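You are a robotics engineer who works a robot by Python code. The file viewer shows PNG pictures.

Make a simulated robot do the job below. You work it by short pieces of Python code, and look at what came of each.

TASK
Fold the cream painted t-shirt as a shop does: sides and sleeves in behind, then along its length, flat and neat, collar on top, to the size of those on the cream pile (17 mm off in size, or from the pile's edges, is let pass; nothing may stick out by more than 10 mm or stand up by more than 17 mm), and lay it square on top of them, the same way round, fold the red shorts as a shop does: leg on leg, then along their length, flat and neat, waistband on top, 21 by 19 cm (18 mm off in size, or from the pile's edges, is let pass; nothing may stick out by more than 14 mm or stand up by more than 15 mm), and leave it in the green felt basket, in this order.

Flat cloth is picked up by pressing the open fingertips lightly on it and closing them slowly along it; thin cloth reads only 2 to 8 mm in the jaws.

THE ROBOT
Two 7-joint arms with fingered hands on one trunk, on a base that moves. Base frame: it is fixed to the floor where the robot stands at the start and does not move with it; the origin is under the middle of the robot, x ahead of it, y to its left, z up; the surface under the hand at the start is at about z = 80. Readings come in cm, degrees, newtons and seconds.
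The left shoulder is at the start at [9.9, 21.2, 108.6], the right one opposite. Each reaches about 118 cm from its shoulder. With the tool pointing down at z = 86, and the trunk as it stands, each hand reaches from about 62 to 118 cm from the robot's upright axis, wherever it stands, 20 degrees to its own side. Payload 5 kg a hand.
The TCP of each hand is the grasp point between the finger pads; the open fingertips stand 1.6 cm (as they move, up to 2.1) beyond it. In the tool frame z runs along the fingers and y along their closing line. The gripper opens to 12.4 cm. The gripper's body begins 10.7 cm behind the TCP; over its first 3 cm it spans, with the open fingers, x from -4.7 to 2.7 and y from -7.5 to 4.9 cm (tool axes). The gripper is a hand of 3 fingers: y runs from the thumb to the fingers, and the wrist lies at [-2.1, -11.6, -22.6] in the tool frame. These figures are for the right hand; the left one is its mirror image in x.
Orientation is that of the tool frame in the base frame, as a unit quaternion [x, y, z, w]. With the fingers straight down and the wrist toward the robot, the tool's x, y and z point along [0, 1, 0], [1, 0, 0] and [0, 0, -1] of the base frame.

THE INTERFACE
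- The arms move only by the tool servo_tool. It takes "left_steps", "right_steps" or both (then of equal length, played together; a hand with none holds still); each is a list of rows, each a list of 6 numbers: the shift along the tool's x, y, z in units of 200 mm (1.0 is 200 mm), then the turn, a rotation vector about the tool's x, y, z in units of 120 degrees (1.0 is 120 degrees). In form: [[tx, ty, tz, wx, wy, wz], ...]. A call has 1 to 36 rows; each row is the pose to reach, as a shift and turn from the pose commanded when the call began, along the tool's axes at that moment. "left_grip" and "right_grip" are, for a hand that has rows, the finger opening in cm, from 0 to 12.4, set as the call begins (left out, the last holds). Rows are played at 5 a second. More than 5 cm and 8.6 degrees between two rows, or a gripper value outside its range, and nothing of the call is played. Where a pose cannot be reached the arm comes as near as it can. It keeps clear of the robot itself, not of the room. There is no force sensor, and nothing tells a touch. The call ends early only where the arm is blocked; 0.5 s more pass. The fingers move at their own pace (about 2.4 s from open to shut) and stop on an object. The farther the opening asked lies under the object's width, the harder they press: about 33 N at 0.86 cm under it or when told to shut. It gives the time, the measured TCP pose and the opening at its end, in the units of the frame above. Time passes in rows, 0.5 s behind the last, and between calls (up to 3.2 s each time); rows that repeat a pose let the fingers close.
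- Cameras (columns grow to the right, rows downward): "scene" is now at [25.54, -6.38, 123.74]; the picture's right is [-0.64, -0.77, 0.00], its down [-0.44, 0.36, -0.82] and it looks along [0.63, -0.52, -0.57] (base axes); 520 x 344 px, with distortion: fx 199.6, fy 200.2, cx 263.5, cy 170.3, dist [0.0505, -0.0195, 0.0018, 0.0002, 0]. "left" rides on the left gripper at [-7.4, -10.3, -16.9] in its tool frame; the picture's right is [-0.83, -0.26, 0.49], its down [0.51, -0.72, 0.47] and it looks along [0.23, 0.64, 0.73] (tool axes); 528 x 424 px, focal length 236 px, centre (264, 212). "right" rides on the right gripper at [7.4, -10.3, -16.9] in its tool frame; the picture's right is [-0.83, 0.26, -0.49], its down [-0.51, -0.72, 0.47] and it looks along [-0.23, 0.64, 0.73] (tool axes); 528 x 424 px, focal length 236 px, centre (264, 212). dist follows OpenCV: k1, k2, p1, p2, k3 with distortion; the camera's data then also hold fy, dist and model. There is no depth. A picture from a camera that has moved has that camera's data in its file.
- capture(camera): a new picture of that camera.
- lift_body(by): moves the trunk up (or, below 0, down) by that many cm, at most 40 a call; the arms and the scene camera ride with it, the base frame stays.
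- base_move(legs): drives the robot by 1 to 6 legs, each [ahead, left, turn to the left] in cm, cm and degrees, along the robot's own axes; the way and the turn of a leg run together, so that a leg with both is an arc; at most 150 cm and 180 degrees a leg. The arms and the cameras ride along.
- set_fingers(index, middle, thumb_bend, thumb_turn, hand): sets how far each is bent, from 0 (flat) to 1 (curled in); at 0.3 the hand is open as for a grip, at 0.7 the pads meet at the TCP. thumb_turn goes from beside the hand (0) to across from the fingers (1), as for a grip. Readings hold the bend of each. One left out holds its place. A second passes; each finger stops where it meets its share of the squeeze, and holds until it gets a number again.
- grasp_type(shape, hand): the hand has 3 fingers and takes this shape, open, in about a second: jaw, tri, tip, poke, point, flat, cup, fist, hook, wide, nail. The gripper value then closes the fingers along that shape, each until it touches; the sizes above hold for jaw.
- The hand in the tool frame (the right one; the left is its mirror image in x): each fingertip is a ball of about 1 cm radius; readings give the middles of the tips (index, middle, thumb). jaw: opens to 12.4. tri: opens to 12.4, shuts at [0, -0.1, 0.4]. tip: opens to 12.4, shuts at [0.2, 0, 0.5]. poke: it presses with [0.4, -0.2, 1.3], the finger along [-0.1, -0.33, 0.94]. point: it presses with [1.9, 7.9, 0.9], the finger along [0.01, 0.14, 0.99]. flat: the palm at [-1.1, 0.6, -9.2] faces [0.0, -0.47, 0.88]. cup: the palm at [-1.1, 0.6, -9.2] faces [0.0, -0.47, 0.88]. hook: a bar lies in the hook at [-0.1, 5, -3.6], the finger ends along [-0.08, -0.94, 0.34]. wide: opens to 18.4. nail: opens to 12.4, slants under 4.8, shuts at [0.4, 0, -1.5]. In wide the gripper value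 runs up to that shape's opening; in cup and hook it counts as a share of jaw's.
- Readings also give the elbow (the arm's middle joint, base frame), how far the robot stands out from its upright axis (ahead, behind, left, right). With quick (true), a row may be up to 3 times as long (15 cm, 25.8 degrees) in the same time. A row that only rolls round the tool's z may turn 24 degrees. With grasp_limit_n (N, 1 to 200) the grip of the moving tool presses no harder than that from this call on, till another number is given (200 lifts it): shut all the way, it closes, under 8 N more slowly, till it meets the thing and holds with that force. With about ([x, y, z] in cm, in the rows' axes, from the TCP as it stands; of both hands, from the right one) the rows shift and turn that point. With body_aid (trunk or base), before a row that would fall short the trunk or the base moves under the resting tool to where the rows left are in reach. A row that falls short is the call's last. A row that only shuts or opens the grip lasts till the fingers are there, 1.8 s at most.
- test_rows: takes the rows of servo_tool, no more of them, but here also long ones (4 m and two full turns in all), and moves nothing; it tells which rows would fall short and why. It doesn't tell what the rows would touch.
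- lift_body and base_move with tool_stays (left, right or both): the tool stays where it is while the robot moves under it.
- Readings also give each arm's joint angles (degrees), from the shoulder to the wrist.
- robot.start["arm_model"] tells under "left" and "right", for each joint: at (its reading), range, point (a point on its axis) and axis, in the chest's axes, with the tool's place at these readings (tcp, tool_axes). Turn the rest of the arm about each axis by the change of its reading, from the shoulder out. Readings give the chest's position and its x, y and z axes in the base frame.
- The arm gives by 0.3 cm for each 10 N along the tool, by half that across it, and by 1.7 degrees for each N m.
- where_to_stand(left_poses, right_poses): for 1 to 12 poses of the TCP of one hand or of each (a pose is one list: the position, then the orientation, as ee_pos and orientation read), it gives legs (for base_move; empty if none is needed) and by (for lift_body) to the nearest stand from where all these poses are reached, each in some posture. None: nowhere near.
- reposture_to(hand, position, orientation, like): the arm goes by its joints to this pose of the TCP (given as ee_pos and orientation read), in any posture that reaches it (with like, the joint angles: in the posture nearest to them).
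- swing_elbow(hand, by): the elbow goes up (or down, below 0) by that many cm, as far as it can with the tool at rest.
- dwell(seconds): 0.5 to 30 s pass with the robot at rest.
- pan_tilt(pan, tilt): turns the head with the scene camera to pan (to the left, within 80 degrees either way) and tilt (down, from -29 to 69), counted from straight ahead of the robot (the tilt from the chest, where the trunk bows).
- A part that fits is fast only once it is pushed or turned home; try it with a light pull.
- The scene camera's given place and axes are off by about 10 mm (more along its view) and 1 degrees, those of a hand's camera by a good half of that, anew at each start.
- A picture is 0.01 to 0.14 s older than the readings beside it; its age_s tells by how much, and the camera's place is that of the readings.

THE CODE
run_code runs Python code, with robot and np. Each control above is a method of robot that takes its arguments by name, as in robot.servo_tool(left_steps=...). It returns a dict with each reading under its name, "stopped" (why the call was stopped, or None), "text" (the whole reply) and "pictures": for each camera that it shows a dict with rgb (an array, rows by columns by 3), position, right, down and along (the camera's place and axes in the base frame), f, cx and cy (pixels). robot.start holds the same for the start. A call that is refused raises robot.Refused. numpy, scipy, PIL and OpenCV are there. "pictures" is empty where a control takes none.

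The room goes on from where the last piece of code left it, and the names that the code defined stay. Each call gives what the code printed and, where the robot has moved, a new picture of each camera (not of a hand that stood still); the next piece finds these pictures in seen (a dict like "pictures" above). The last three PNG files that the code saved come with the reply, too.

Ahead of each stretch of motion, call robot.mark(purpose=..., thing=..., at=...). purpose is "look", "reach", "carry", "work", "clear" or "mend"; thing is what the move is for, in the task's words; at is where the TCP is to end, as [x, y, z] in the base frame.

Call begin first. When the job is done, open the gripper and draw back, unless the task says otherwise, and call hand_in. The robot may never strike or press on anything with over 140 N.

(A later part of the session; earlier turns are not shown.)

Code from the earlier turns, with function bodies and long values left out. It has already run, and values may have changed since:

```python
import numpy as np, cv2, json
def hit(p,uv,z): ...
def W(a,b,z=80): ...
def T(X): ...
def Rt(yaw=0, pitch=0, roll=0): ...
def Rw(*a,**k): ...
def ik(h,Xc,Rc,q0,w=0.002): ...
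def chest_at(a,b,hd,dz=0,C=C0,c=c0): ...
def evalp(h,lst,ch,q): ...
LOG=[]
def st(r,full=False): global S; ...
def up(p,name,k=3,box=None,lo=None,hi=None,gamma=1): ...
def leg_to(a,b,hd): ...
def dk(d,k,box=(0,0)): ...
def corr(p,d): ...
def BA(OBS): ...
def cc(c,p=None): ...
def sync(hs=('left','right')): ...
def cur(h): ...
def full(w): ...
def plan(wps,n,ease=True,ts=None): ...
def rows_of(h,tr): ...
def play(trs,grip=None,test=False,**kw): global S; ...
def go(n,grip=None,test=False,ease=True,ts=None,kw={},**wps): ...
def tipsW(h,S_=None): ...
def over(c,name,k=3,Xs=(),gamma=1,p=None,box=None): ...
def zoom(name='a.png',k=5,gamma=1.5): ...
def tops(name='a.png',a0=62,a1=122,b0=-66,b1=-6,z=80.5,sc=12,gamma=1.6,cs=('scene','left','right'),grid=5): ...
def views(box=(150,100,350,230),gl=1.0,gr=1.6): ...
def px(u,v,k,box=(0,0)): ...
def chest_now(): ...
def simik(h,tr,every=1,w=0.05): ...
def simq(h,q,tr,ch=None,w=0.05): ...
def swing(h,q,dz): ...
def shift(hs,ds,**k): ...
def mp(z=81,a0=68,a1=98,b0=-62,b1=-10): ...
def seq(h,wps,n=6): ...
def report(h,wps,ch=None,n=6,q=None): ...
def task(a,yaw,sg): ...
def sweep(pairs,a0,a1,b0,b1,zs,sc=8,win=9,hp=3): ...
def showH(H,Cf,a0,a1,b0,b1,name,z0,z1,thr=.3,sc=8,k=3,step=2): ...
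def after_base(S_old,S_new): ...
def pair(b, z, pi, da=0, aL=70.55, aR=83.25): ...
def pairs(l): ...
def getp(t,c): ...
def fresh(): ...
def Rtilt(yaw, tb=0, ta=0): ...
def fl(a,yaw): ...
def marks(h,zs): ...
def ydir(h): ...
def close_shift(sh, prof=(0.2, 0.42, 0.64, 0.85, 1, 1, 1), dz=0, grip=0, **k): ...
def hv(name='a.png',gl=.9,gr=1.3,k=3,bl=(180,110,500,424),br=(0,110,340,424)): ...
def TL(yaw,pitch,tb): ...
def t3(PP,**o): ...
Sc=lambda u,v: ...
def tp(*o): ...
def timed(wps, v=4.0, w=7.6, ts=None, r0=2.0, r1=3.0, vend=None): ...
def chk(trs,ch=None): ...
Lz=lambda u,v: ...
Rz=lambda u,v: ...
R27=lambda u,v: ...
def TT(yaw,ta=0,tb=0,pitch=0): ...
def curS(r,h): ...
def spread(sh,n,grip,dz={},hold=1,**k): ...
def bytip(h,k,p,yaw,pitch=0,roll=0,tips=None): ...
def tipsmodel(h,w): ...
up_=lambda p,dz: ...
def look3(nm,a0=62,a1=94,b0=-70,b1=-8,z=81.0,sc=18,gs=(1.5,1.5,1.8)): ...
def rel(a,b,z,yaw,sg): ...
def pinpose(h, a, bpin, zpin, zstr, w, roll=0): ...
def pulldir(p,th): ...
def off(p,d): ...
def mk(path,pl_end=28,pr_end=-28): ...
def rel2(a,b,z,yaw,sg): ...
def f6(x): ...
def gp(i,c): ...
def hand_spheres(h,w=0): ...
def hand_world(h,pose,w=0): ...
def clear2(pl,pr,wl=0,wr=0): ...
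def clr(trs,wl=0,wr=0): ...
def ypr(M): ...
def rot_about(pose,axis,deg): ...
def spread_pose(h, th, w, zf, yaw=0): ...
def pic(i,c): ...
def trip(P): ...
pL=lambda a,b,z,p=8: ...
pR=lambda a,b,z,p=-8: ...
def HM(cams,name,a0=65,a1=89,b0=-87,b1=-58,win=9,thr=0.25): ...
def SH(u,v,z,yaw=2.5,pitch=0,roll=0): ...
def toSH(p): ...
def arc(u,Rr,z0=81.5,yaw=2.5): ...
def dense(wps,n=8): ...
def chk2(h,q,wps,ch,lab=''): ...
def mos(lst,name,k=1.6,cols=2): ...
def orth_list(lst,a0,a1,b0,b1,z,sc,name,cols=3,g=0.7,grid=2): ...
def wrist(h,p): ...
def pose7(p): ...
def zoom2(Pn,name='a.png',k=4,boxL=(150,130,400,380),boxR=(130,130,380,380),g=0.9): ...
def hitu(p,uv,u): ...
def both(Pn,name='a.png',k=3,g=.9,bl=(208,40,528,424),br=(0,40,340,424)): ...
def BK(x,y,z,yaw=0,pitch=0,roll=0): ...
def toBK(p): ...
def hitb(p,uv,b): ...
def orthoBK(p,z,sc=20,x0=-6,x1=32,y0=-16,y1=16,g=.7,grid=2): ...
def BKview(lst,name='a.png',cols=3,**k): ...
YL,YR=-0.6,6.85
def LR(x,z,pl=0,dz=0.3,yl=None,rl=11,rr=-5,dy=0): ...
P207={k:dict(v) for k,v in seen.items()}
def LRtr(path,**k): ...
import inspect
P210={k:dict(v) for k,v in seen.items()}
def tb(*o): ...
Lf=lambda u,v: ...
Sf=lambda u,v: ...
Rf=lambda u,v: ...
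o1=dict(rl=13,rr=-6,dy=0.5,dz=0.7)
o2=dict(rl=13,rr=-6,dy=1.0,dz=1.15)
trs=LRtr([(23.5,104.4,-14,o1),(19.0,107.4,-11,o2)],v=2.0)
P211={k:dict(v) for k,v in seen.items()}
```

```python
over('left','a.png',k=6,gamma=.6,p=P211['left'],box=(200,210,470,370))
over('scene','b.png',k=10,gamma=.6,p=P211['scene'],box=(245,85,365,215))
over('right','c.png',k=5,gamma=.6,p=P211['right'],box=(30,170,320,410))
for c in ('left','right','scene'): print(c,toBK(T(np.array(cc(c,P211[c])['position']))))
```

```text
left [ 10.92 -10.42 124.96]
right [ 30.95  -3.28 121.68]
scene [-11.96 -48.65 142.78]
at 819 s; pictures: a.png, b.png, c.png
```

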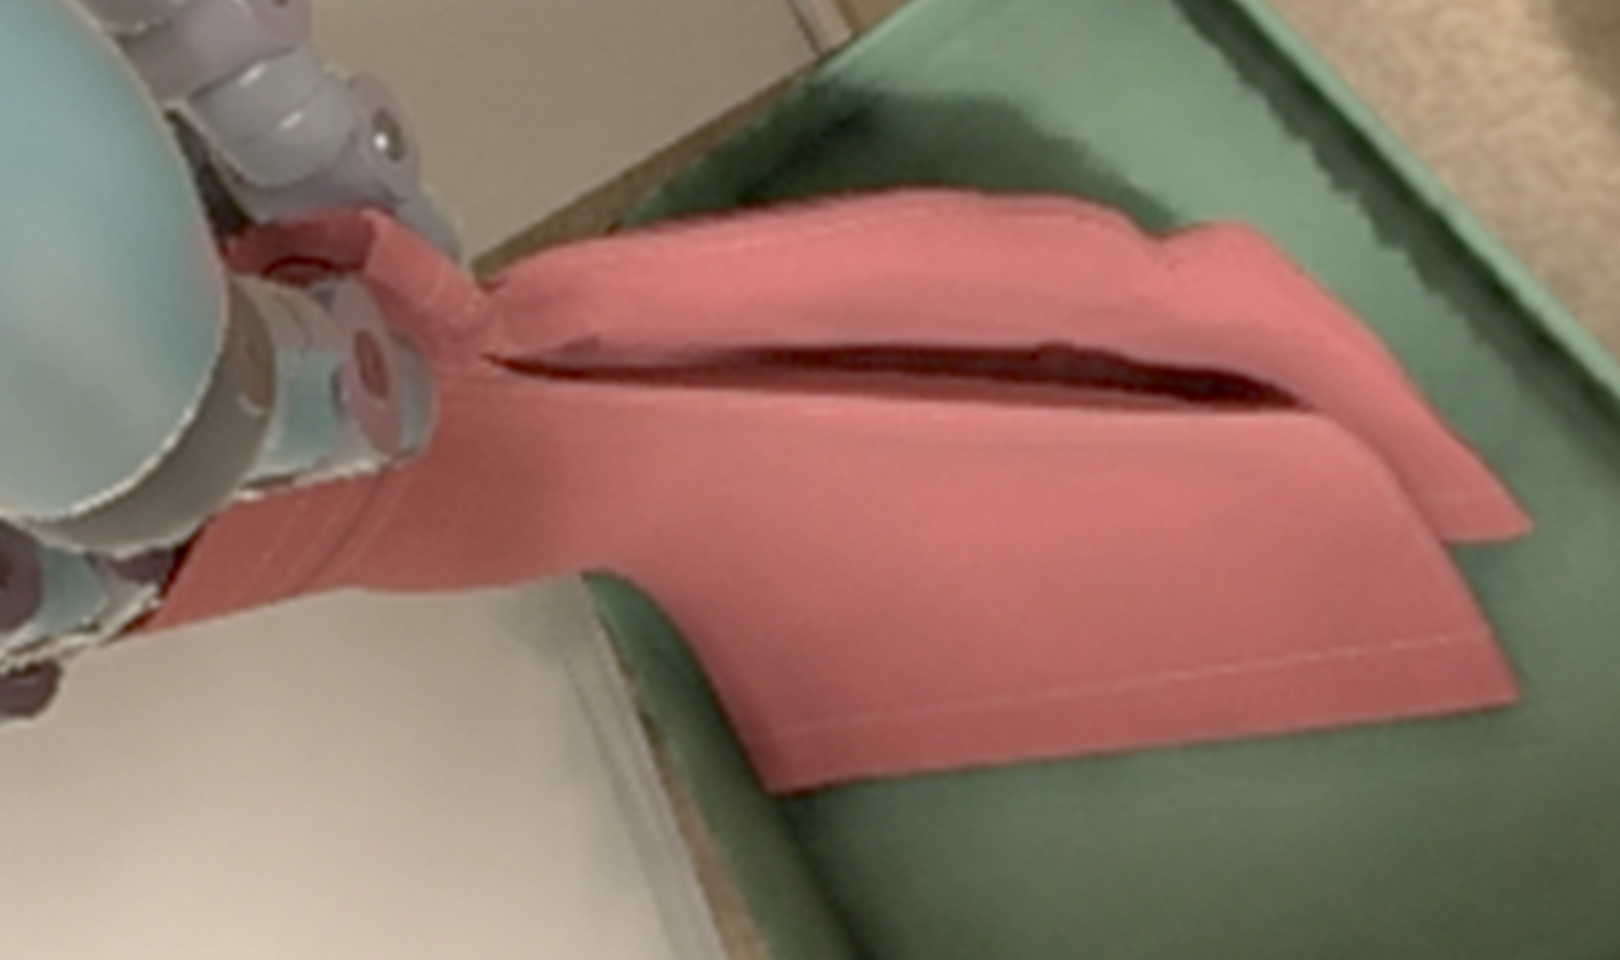

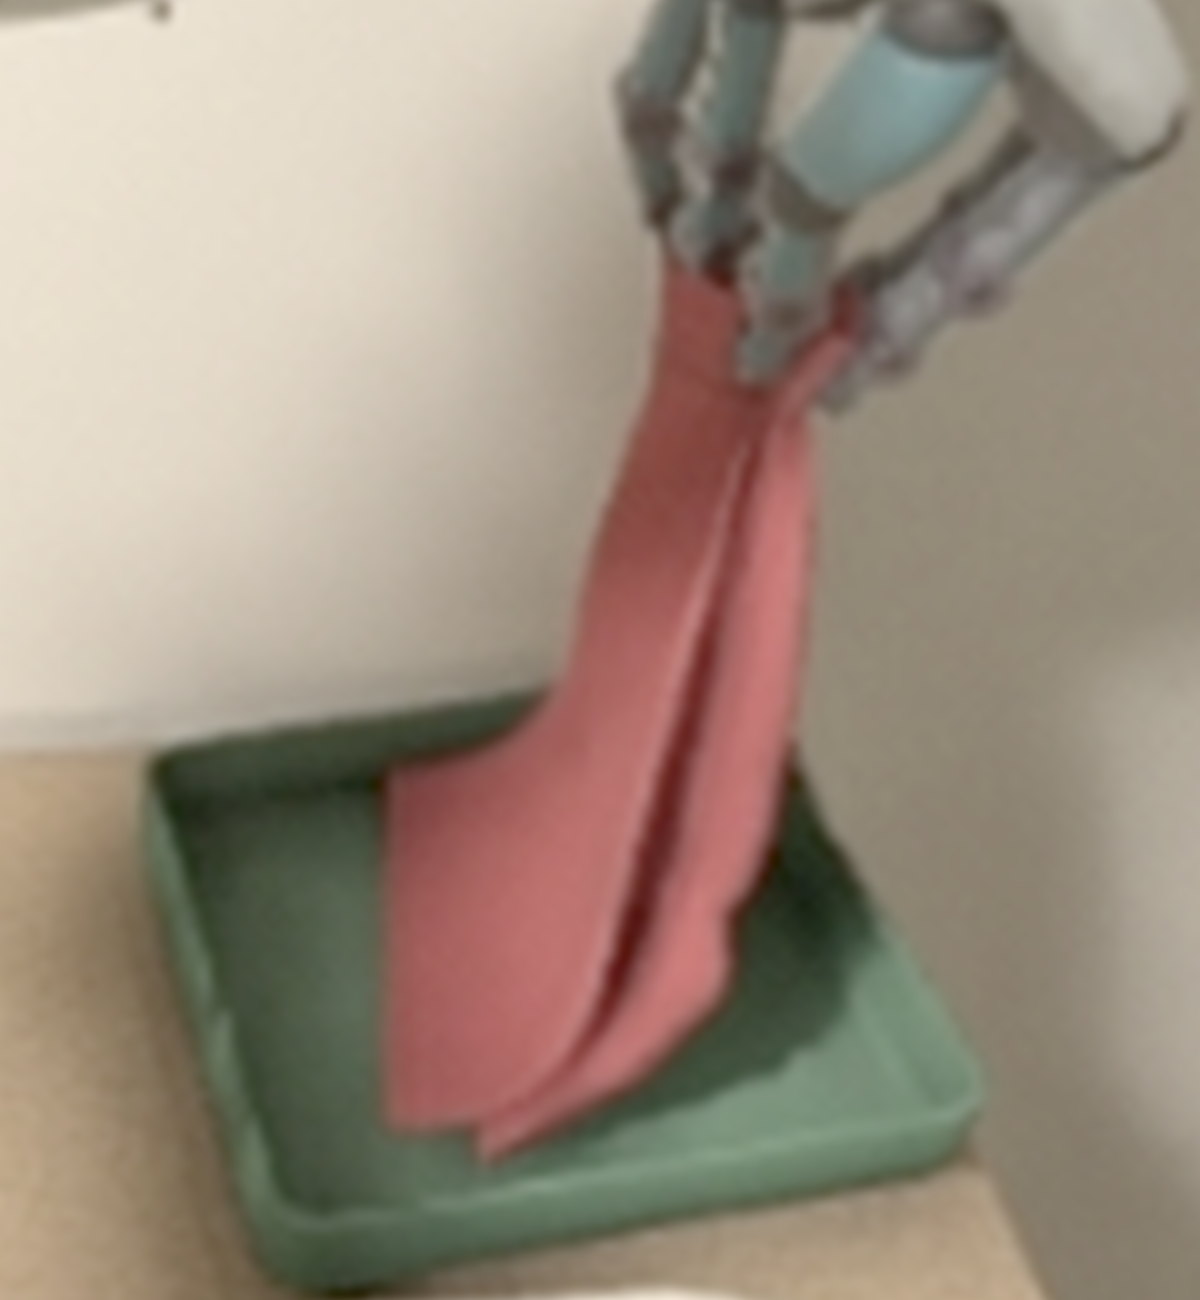

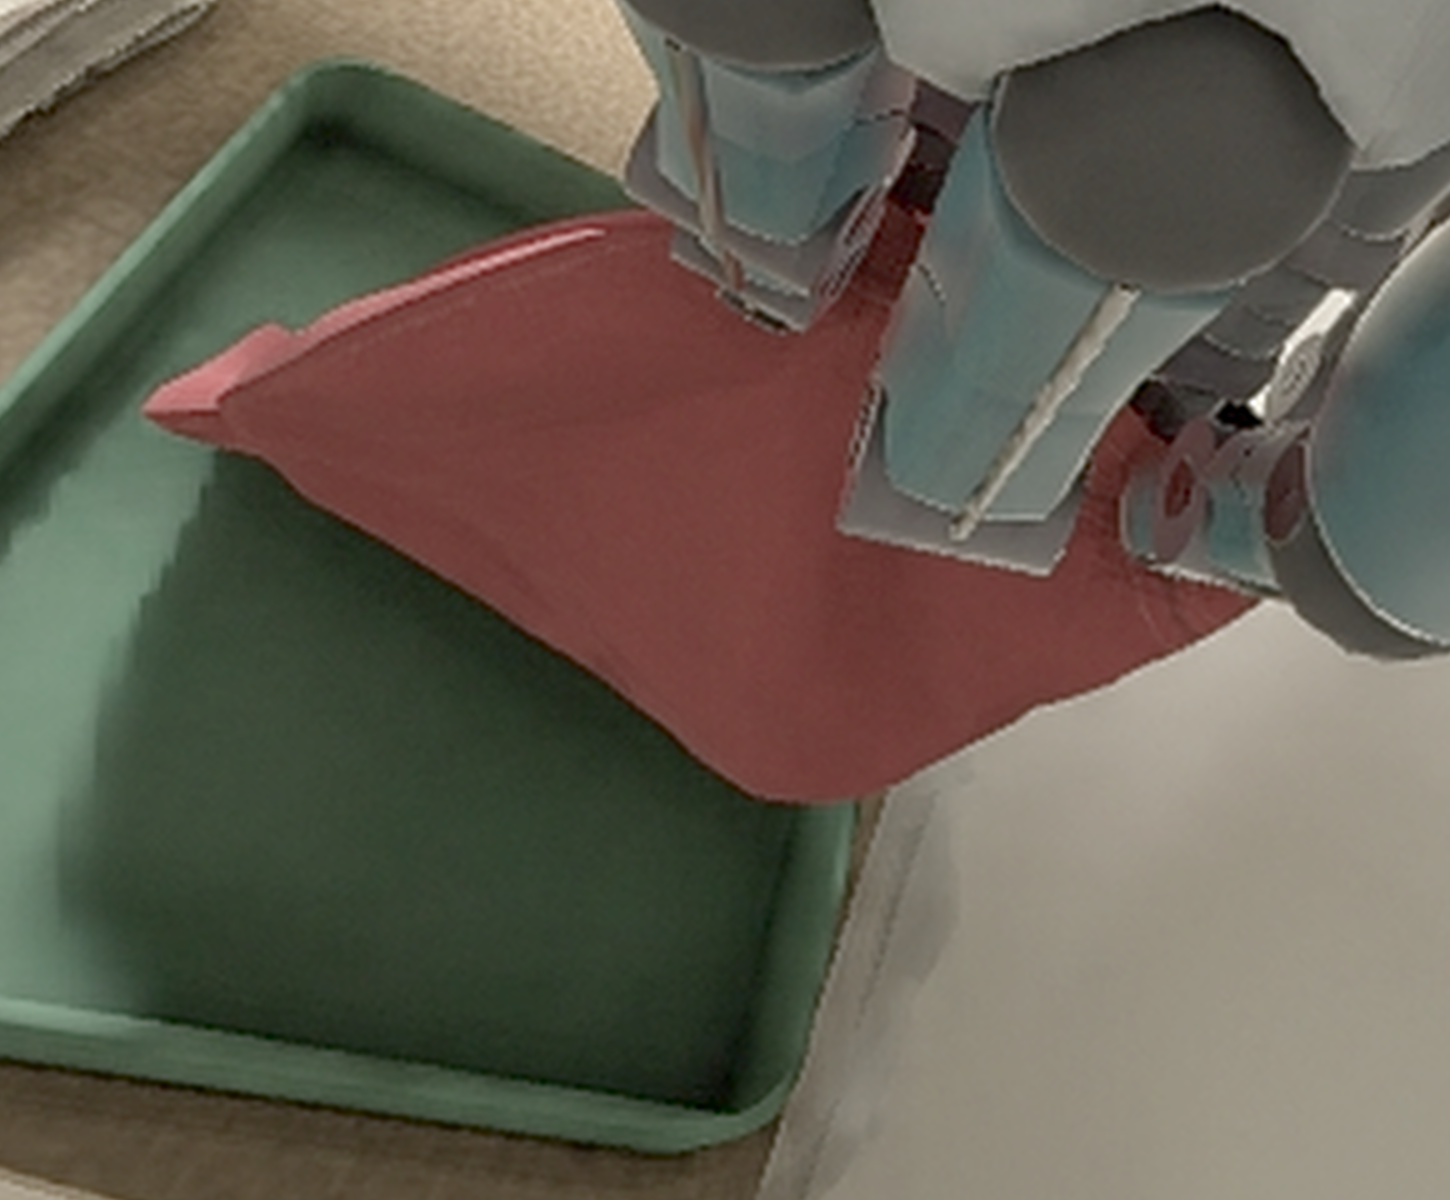

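```python
def dens(pl,n=25):
    pl=np.array(pl,float); return np.vstack([np.linspace(pl[i],pl[i+1],n,endpoint=False) for i in range(len(pl)-1)]+[pl[-1:]])
def ray(Pn,c,uv):
    p=cc(c,Pn[c]); o=np.array(p['position']); X=np.array(hit(p,uv,60.0)); 
    return o,X
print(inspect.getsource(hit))
Lf=lambda u,v:(P211,'left',px(u,v,6,(200,210))); Sf=lambda u,v:(P211,'scene',px(u,v,10,(245,85))); Rf=lambda u,v:(P211,'right',px(u,v,5,(30,170)))
def curve(fa,pa,fb,pb):
    B=dens(pb,8)
    for q in pa:
        res=[tp(fa(*q),fb(*b)) for b in B]; e=np.array([np.abs(np.array(r[1])).sum() for r in res])
        idx=[i for i in range(len(e)) if e[i]<1.2 and e[i]<=e[max(i-1,0)] and e[i]<=e[min(i+1,len(e)-1)]]
        print(q,[(toBK(res[i][0]).round(1).tolist()) for i in idx])
print('bottom outer'); curve(Rf,[(660,215),(560,218),(470,245),(380,285),(300,332),(270,325),(143,408)],Lf,[(490,285),(560,243),(700,218),(830,195),(940,188),(1080,200),(1160,238),(1240,222),(1370,340),(1533,525)])
print('roll'); curve(Rf,[(1255,600),(1120,680),(1030,712),(930,765),(830,802),(760,795)],Lf,[(150,630),(350,592),(480,590),(590,572),(660,610),(720,690),(775,793)])
print('roll scene'); curve(Rf,[(1255,600),(1120,680),(1030,712),(930,765),(830,802),(760,795)],Sf,[(665,240),(650,380),(600,530),(560,690),(500,745),(390,772)])
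print(tb(Lf(1520,692),Sf(392,1128)),tb(Lf(775,793),Sf(390,772)),tb(Lf(1533,525),Sf(485,1160)))
```

```text
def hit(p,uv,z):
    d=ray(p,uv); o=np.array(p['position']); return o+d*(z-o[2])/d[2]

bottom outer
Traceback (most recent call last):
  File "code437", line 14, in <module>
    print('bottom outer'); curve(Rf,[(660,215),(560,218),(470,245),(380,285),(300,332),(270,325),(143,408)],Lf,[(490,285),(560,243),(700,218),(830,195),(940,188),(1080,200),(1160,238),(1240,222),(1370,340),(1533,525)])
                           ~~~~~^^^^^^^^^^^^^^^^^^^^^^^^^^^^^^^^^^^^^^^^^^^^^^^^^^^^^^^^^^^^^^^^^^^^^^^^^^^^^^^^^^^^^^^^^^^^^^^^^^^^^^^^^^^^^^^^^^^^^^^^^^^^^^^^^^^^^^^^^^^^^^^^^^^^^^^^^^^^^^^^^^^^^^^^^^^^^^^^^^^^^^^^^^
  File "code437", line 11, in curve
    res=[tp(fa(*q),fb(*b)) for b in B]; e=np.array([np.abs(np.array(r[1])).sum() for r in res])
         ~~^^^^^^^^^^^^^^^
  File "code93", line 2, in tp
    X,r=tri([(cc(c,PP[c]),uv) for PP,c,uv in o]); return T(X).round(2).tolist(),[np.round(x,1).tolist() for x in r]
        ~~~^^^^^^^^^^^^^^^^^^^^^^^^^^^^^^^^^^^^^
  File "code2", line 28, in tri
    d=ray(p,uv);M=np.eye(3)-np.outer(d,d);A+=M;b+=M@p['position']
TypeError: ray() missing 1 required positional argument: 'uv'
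at 819 s; pictures: none, as the robot has not moved
```

```python
import linecache,re
srcs={k:''.join(v[2]) for k,v in linecache.cache.items() if re.fullmatch(r'code\d+',k) and len(v)>2}
s=srcs['code2']; exec(s[s.index('def ray('):s.index('def hit(')])
print('bottom outer'); curve(Rf,[(660,215),(560,218),(470,245),(380,285),(300,332),(270,325),(143,408)],Lf,[(490,285),(560,243),(700,218),(830,195),(940,188),(1080,200),(1160,238),(1240,222),(1370,340),(1533,525)])
print('roll'); curve(Rf,[(1255,600),(1120,680),(1030,712),(930,765),(830,802),(760,795)],Lf,[(150,630),(350,592),(480,590),(590,572),(660,610),(720,690),(775,793)])
print('roll scene'); curve(Rf,[(1255,600),(1120,680),(1030,712),(930,765),(830,802),(760,795)],Sf,[(665,240),(650,380),(600,530),(560,690),(500,745),(390,772)])
print(tb(Lf(1520,692),Sf(392,1128)),tb(Lf(775,793),Sf(390,772)),tb(Lf(1533,525),Sf(485,1160)))
```

```text
bottom outer
(660, 215) [[18.1, -2.2, 106.2]]
(560, 218) []
(470, 245) [[17.6, -4.4, 102.8]]
(380, 285) [[17.5, -5.4, 100.4]]
(300, 332) [[17.1, -6.4, 97.3]]
(270, 325) [[16.8, -7.0, 96.4], [9.3, -9.0, 83.2]]
(143, 408) []
roll
(1255, 600) []
(1120, 680) [[18.4, 12.4, 98.4]]
(1030, 712) [[18.1, 12.1, 94.8]]
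(930, 765) [[17.8, 12.4, 88.8]]
(830, 802) [[16.5, 13.1, 80.2], [15.1, 14.6, 76.2]]
(760, 795) []
roll scene
(1255, 600) []
(1120, 680) [[19.2, 11.4, 99.8]]
(1030, 712) []
(930, 765) [[18.4, 11.6, 90.5]]
(830, 802) []
(760, 795) []
([5.48, -6.49, 81.19], [[-0.1, -1.5], [-0.5, -0.2]]) ([10.41, 11.04, 82.34], [[0.2, -1.2], [-0.4, -0.2]]) ([8.24, -9.05, 81.85], [[-0.2, -1.3], [-0.5, -0.2]])
at 819 s; pictures: none, as the robot has not moved
```

```python
def PR(x,z,pl,dy=0,dz=0.3,yw=0,hy=0,rl=13,rr=-6,sep=7.45):
    # pair pose: mid point at (x, 3.125+dy), pair turned yw deg (ccw), each hand turned hy
    h=np.sqrt(sep**2+.3**2-dz**2)/2; c,s=np.cos(np.radians(yw)),np.sin(np.radians(yw)); ym=(YL+YR)/2+dy
    return BK(x+h*s,ym-h*c,z+dz,-84+hy,pl,rl),BK(x-h*s,ym+h*c,z,90+hy,-pl,rr)
def PRtr(ps,**k): return timed({'left':[p[0] for p in ps],'right':[p[1] for p in ps]},**k)
print(np.round(PR(19,107.4,-11,dy=1,dz=1.15),2),cur('left'),cur('right'))
for yw,hy,dz,rl,rr in [(0,0,1.15,13,-6),(15,0,1.15,13,-6),(15,5,1.15,13,-6),(15,10,1.15,13,-6),(15,15,1.15,13,-6),(20,10,1.5,13,-6),(20,15,1.5,15,-8),(15,10,2,13,-6)]:
    l,r_=PR(20,108.5,-11,dy=-1.3,dz=dz,yw=yw,hy=hy,rl=rl,rr=rr); print(yw,hy,dz,round(clear2(l,r_,1,1),2),wrist('right',r_))
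```

```text
[[106.01 -83.25 108.55 -84.   -11.    13.  ]
 [113.32 -82.35 107.4   90.    11.    -6.  ]] [105.97088879 -83.25392033 108.55       -84.         -11.
  13.        ] [113.36535762 -82.34599372 107.4         90.          11.
  -6.        ]
0 0 1.15 0.91 [110.9 -99.3 128.6]
15 0 1.15 0.36 [110.6 -98.4 128.6]
15 5 1.15 0.59 [112.  -98.4 128.6]
15 10 1.15 0.74 [113.4 -98.2 128.6]
15 15 1.15 0.91 [114.7 -97.9 128.6]
20 10 1.5 0.47 [113.2 -97.9 128.6]
20 15 1.5 0.52 [113.8 -97.9 128.5]
15 10 2 0.38 [113.3 -98.3 128.6]
at 819 s; pictures: none, as the robot has not moved
```

```python
trs=PRtr([PR(18,108.9,-11,dy=-1.3,dz=1.3,yw=15,hy=12)],v=1.2,w=3)
chk(trs); clr(trs,1,1); r=play(trs,test=True)
if 'every row is in reach' in r['text']:
    robot.mark(purpose='work',thing='red shorts',at=[float(x) for x in W(*trs['left'][-1][:3])])
    r=play(trs)
    fresh(); P212={k:dict(v) for k,v in seen.items()}
    both(P212,name='a.png',g=.7)
    BKview([(P212,'left',81.5),(P212,'scene',81.5)],name='b.png',cols=2,sc=20,x0=-8,x1=36,y0=-18,y1=18)
```

```text
left 7 rows; maxstep 4.0 |q6|min 68.0 err 0.0 marg 29.0 end [115.   6. -85.  84.  78. -70.   3.] elb [ 86. -35. 130.]
right 7 rows; maxstep 2.0 |q6|min 81.0 err 0.0 marg 27.0 end [ 92.  44. -53.  75. 114. -88. -74.] elb [  73. -110.  117.]
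hand clearance 0.8
every row is in reach
left fingertips at the last pose, as now bent (base frame): [[61.0, -117.9, 109.5], [63.5, -118.4, 110.0], [62.3, -116.4, 110.2]]
right fingertips at the last pose, as now bent (base frame): [[68.1, -117.1, 108.4], [70.9, -118.3, 108.9], [68.8, -118.8, 108.5]]
t 821.0 stopped None wall 29s ["left joints allow a turn about the tool's z of", "right joints allow a turn about the tool's z of"]
  left [103.99 -83.26 110.02] err [ 0.13  0.2  -0.18] rot [-0.2 -0.2  0.1] w 0.02 tipz [109.24 109.7  109.96] tips [[-0.98, 0.3, 0.53], [1.65, 0.42, 0.62], [0.26, -1.43, 0.4]] elb [ 87. -35. 131.] q [115.   6. -86.  84.  78. -69.   3.]
  right [110.65 -80.66 109.17] err [-0.02  0.05  0.27] rot [-0.1  0.1 -0.1] w 0.0 tipz [108.53 108.95 108.55] tips [[1.37, 0.6, 0.63], [-1.58, 0.09, 0.41], [0.21, -0.88, 0.44]] elb [  73. -110.  118.] q [ 92.  44. -53.  75. 114. -88. -73.]
at 821 s; pictures: scene, right, left, a.png, b.png
```

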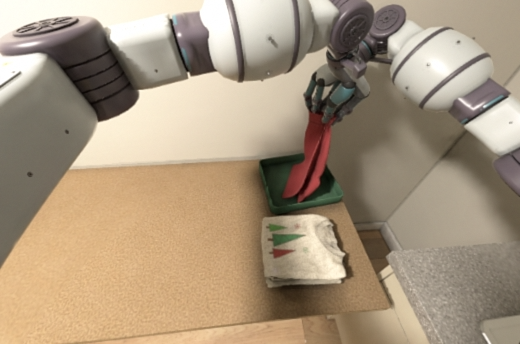

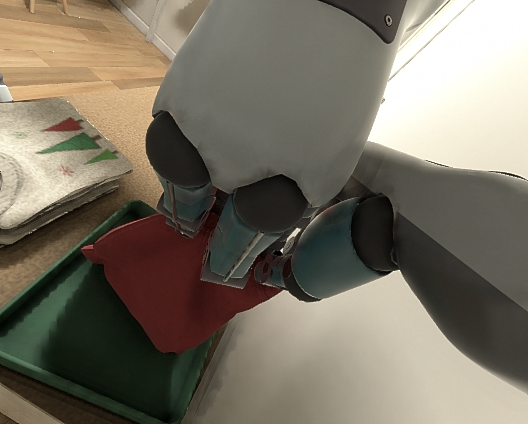

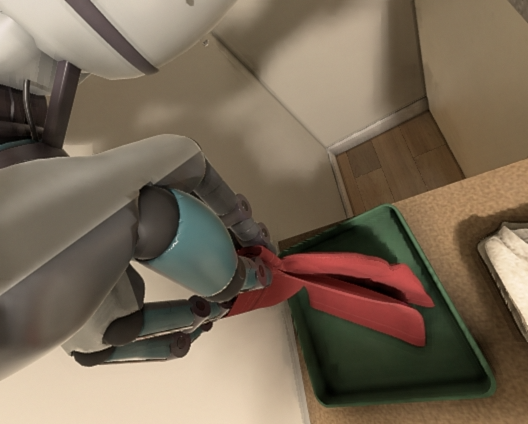

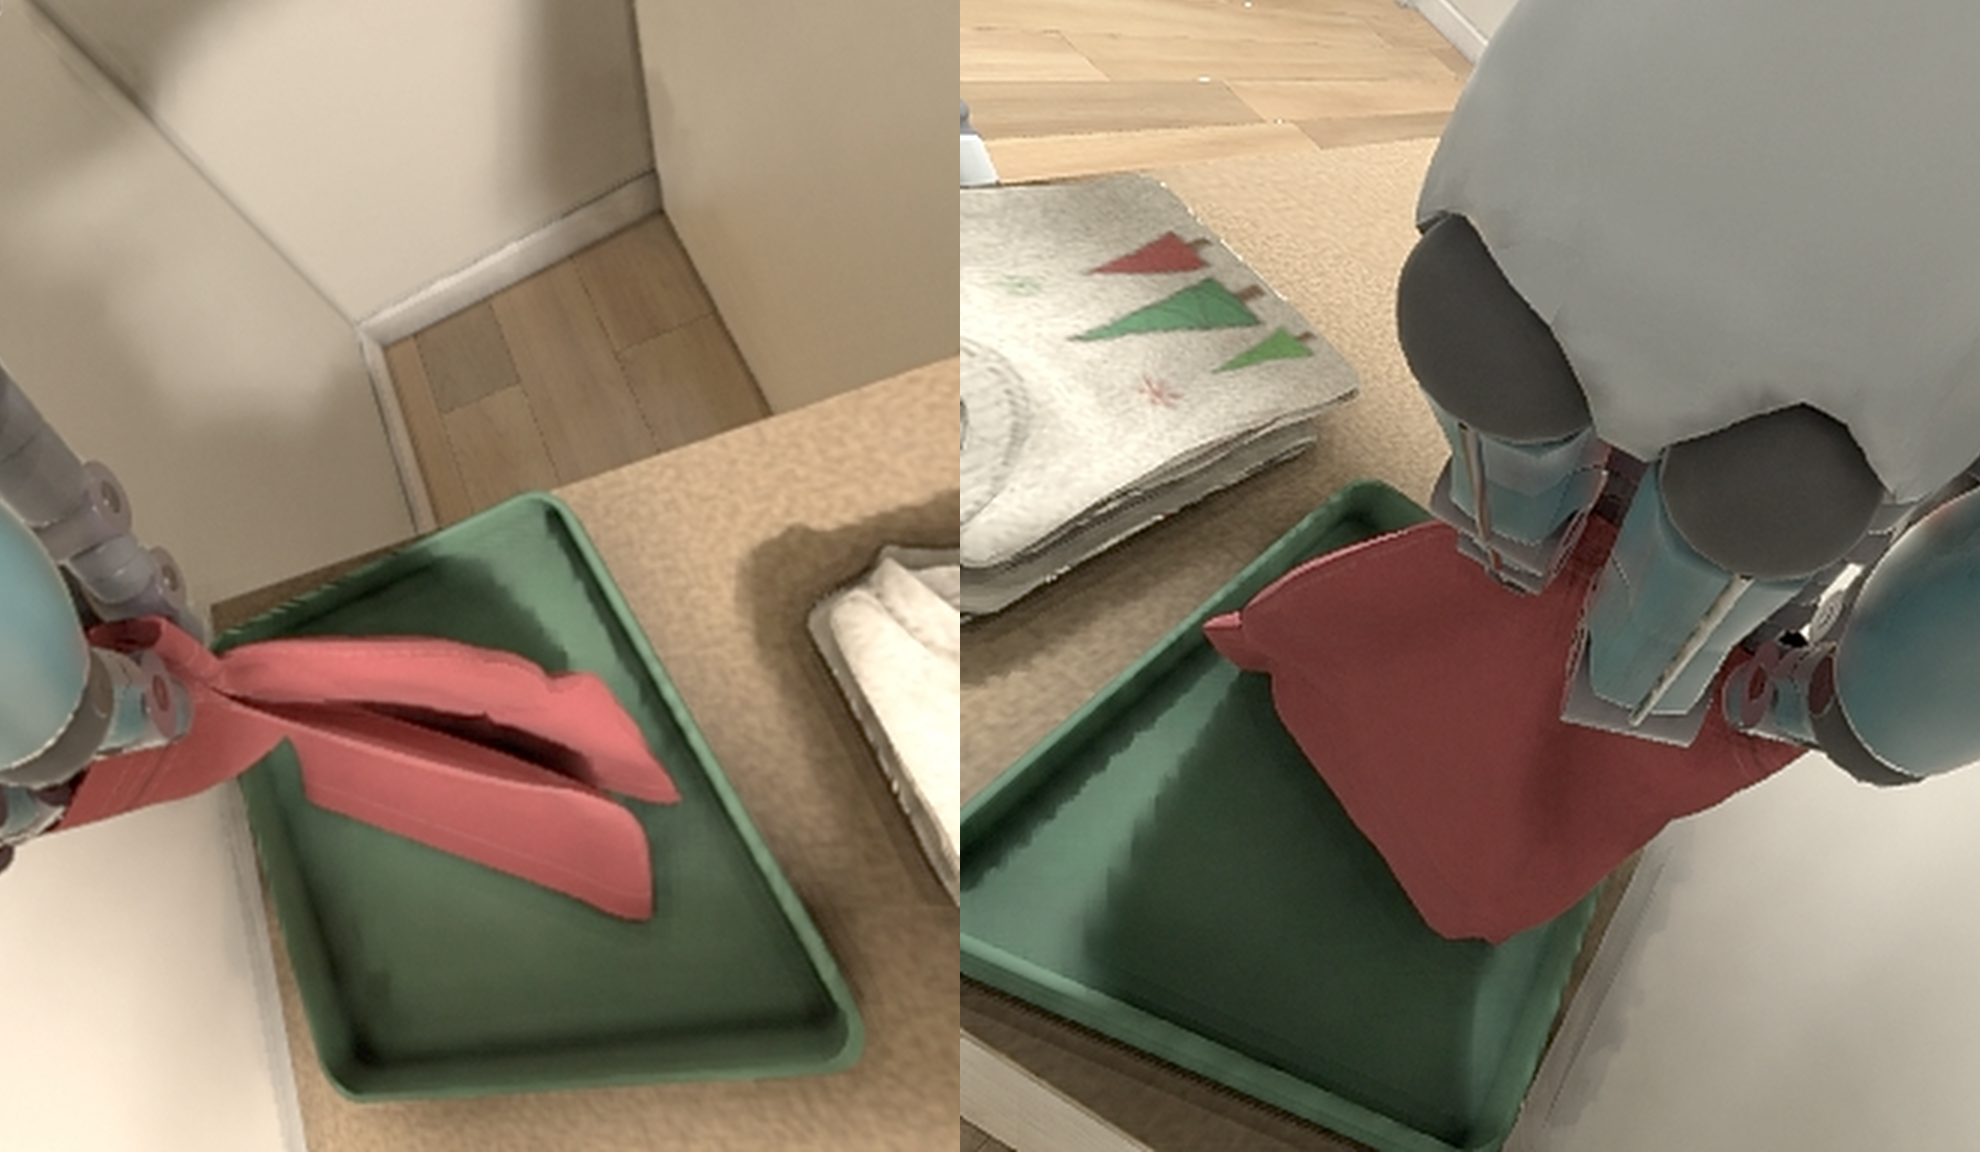

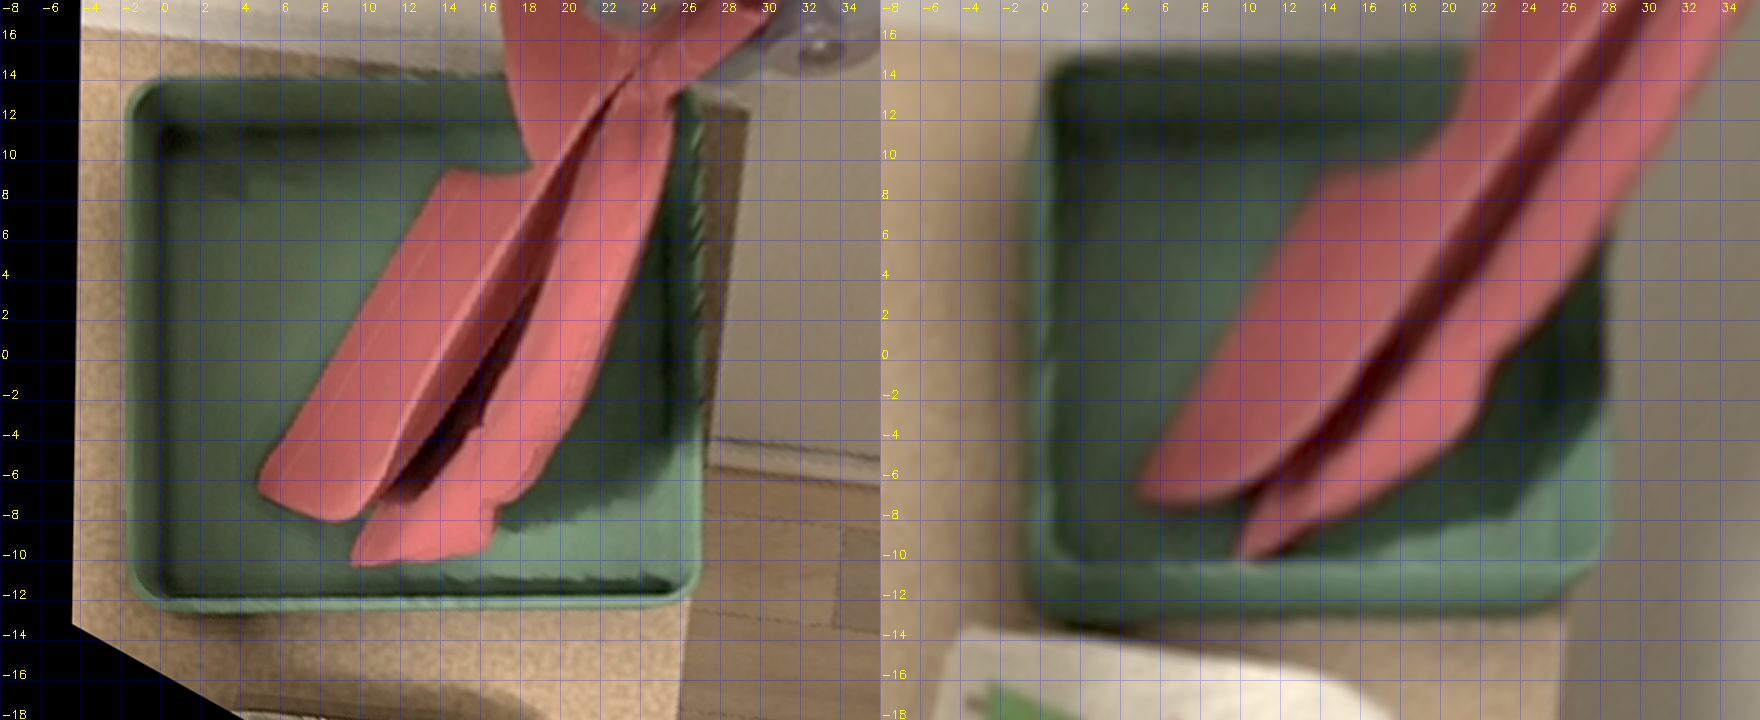

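```python
over('left','a.png',k=6,gamma=.6,p=P207['left'],box=(200,220,470,350))
over('scene','b.png',k=10,gamma=.6,p=P207['scene'],box=(195,55,285,210))
over('right','c.png',k=5,gamma=.6,p=P207['right'],box=(40,180,320,370))
L7=[l for l in LOG if abs(l['t']-808)<1.5][-1]
print(L7['t'],[toBK(T(np.array(L7[h+'_ee_pos']))) for h in ('left','right')])
for c in ('left','right','scene'): print(c,toBK(T(np.array(cc(c,P207[c])['position']))))
```

```text
Traceback (most recent call last):
  File "code442", line 4, in <module>
    L7=[l for l in LOG if abs(l['t']-808)<1.5][-1]
       ~~~~~~~~~~~~~~~~~~~~~~~~~~~~~~~~~~~~~~~^^^^
IndexError: list index out of range
at 821 s; pictures: a.png, b.png, c.png
```

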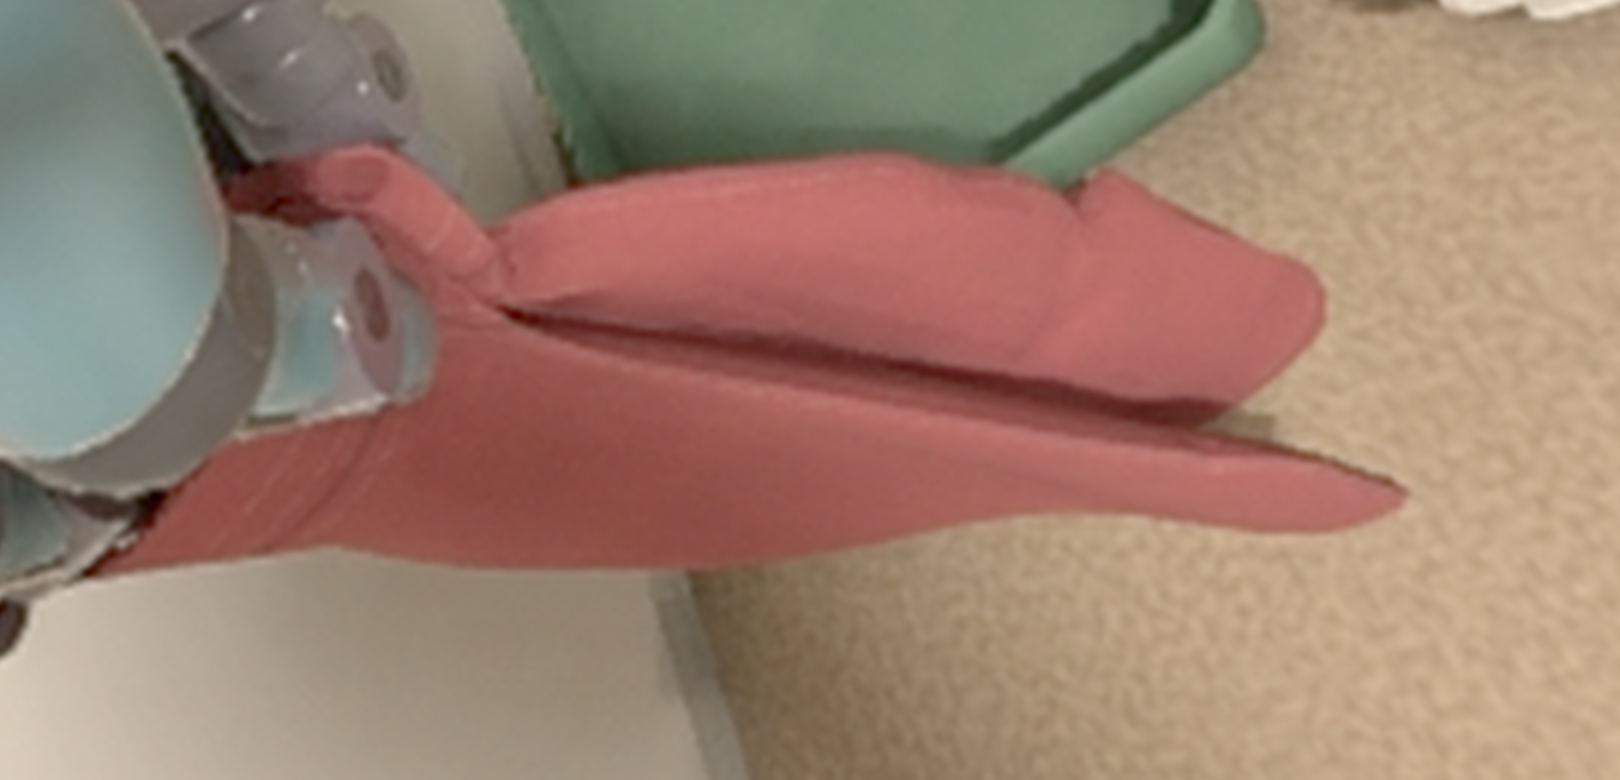

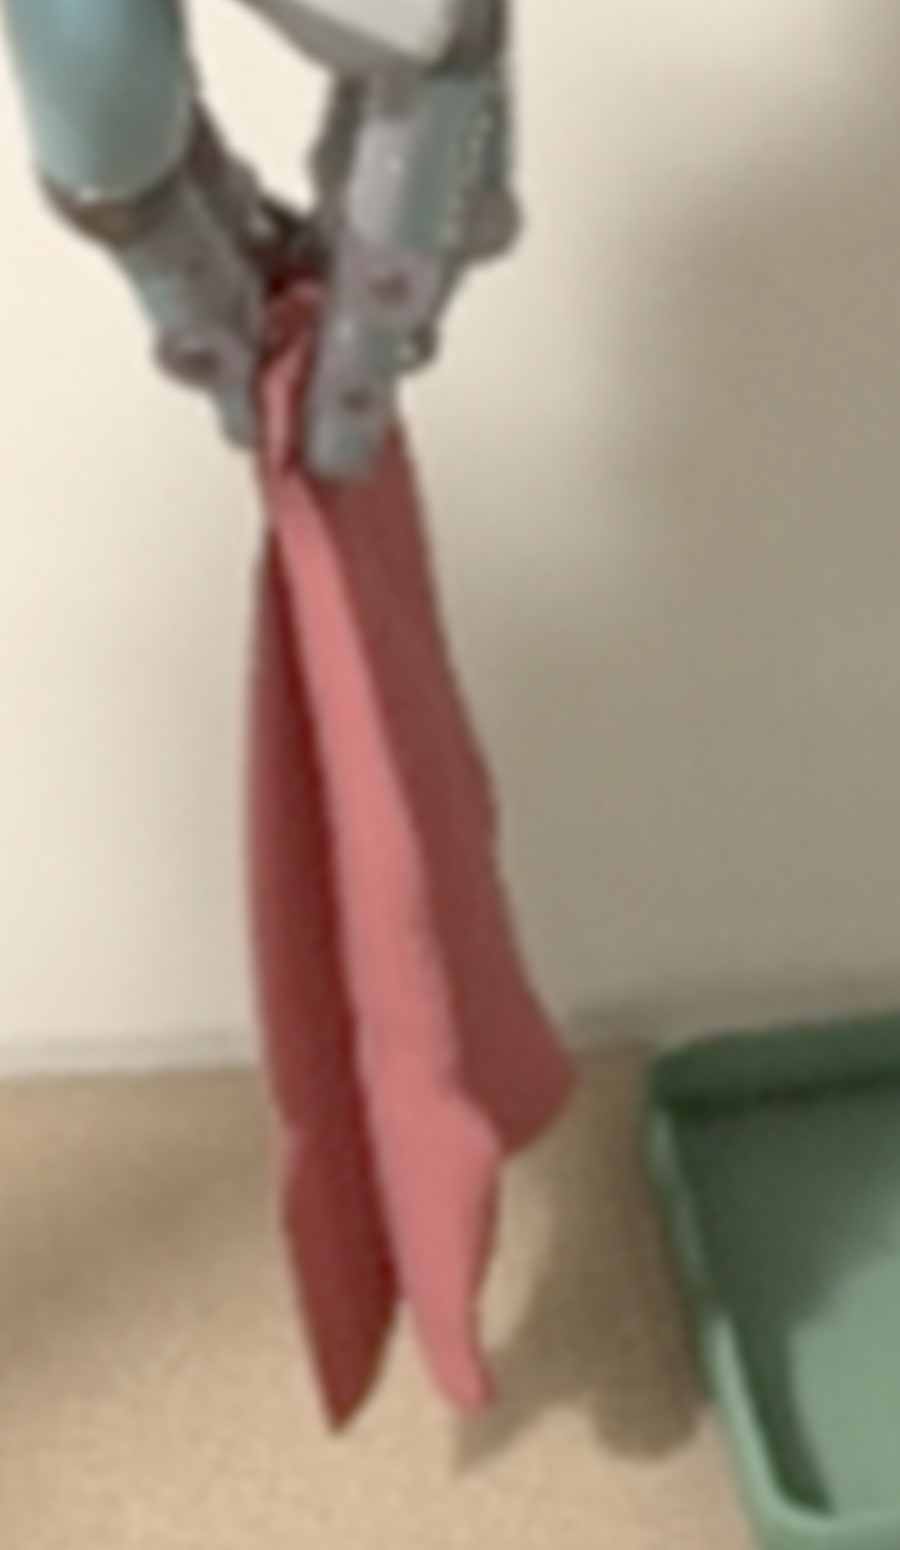

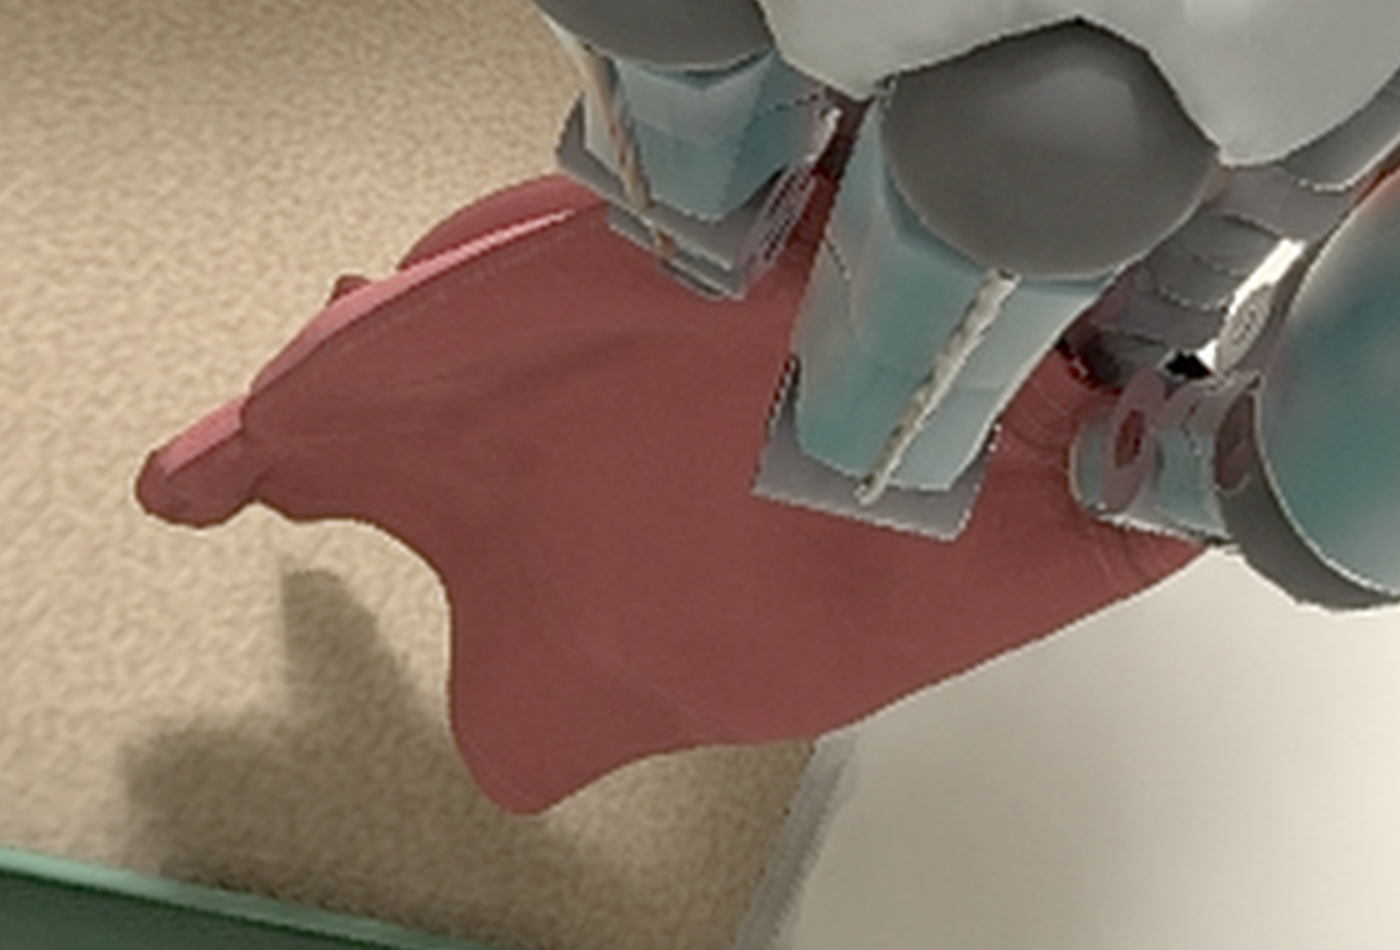

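```python
for l in LOG[-8:]:
    print(l['t'],[toBK(T(np.array(l[h+'_ee_pos']))).tolist() for h in ('left','right')])
Lf=lambda u,v:(P207,'left',px(u,v,6,(200,220))); Sf=lambda u,v:(P207,'scene',px(u,v,10,(195,55))); Rf=lambda u,v:(P207,'right',px(u,v,5,(40,180)))
print('top outer',tb(Lf(1408,493),Sf(337,1437)))
print('bot outer',tb(Lf(1325,295),Sf(480,1415),Rf(140,490)))
print('bot inner',tb(Sf(577,1085),Rf(525,812)))
print('crotch',tb(Sf(492,800),Rf(820,738)))
for c in ('left','right','scene'): print(c,toBK(T(np.array(cc(c,P207[c])['position']))))
```

```text
785.1 [[-99.34, -13.19, 84.17], [-99.09, -5.76, 84.32]]
787.5 [[-99.33, -13.18, 84.16], [-99.11, -5.77, 84.33]]
789.7 [[-93.3, -13.77, 93.52], [-92.7, -6.03, 93.42]]
793.7 [[-61.51, -11.72, 119.98], [-61.34, -4.24, 119.87]]
813.8 [[14.9, -0.52, 104.5], [14.81, 6.89, 104.44]]
816.6 [[28.43, -0.63, 100.66], [28.42, 6.64, 100.48]]
819.0 [[18.93, 0.37, 108.5], [18.89, 7.94, 107.6]]
821.0 [[18.77, -1.57, 110.02], [16.99, 5.36, 109.17]]
top outer ([-14.79, -6.79, 86.52], [[-0.8, -0.6], [-0.4, 0.2]])
bot outer ([-9.98, -8.72, 88.81], [[-0.8, -2.4], [-0.3, 0.5], [3.0, -0.8]])
bot inner ([-4.16, 5.45, 89.61], [[-0.2, -0.0], [-0.3, 0.4]])
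crotch ([-6.61, 9.91, 100.13], [[-1.5, -0.4], [-2.6, 3.5]])
left [-21.7  -12.   134.38]
right [ -1.36  -4.83 135.95]
scene [-12.02 -48.64 142.76]
at 821 s; pictures: none, as the robot has not moved
```

```python
trs=PRtr([PR(12.5,112.2,-7,dy=-1.9,dz=1.3,yw=21,hy=18),PR(8,114.2,-4,dy=-2.8,dz=1.3,yw=28,hy=26)],v=1.6,w=3)
chk(trs); clr(trs,1,1); r=play(trs,test=True); print(max(wrist('right',p)[0] for p in trs['right']))
print(toBK(trs['left'][-1]),toBK(trs['right'][-1]))
```

```text
left 11 rows; maxstep 3.0 |q6|min 69.0 err 0.0 marg 30.0 end [118.  19. -84. 101.  72. -71.  23.] elb [ 85. -25. 133.]
right 11 rows; maxstep 1.0 |q6|min 88.0 err 0.0 marg 21.0 end [ 99.  36. -57.  80. 113. -94. -71.] elb [  78. -105.  121.]
hand clearance 0.8
every row is in reach
left fingertips at the last pose, as now bent (base frame): [[62.5, -109.0, 114.8], [65.1, -108.8, 115.3], [63.5, -107.1, 115.3]]
right fingertips at the last pose, as now bent (base frame): [[69.2, -106.7, 113.7], [72.2, -107.1, 114.1], [70.4, -108.1, 113.9]]
113.7
[  9.72  -2.92 115.5 ] [  6.28   3.57 114.2 ]
at 821 s; pictures: scene
```

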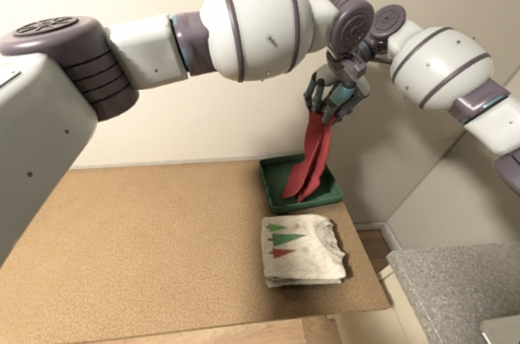

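```python
trs=PRtr([PR(14,112.4,-8,dy=-1.9,dz=1.3,yw=21,hy=18),PR(8,114.3,-4,dy=-2.8,dz=1.3,yw=28,hy=26)],v=1.5,w=3,vend=.5)
r=play(trs,test=True)
if 'every row is in reach' in r['text']:
    robot.mark(purpose='mend',thing='red shorts',at=[float(x) for x in W(*trs['left'][-1][:3])])
    r=play(trs)
    fresh(); P213={k:dict(v) for k,v in seen.items()}
    over('left','a.png',k=6,gamma=.6,p=P213['left'],box=(200,200,470,360))
    over('scene','b.png',k=10,gamma=.6,p=P213['scene'],box=(245,65,355,215))
    over('right','c.png',k=5,gamma=.6,p=P213['right'],box=(30,170,320,400))
```

```text
every row is in reach
left fingertips at the last pose, as now bent (base frame): [[62.6, -109.0, 114.9], [65.1, -108.8, 115.4], [63.5, -107.1, 115.4]]
right fingertips at the last pose, as now bent (base frame): [[69.2, -106.7, 113.8], [72.2, -107.1, 114.2], [70.4, -108.1, 114.0]]
t 824.5 stopped None wall 55s ["left joints allow a turn about the tool's z of", "right joints allow a turn about the tool's z of"]
  left [101.59 -74.44 115.49] err [ 0.04  0.01 -0.11] rot [ 0.1 -0.1  0.3] w 0.02 tipz [114.83 115.22 115.26] tips [[-0.98, 0.23, 0.44], [1.65, 0.42, 0.62], [0.26, -1.43, 0.4]] elb [ 85. -25. 133.] q [118.  19. -84. 101.  72. -71.  22.]
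  right [107.53 -70.14 114.51] err [-0.04  0.1   0.21] rot [-0.1 -0.1  0.3] w 0.0 tipz [113.78 114.28 113.99] tips [[1.37, 0.6, 0.63], [-1.58, 0.09, 0.41], [0.21, -0.88, 0.44]] elb [  78. -105.  120.] q [ 99.  36. -57.  80. 112. -95. -71.]
at 825 s; pictures: scene, right, left, a.png, b.png, c.png
```

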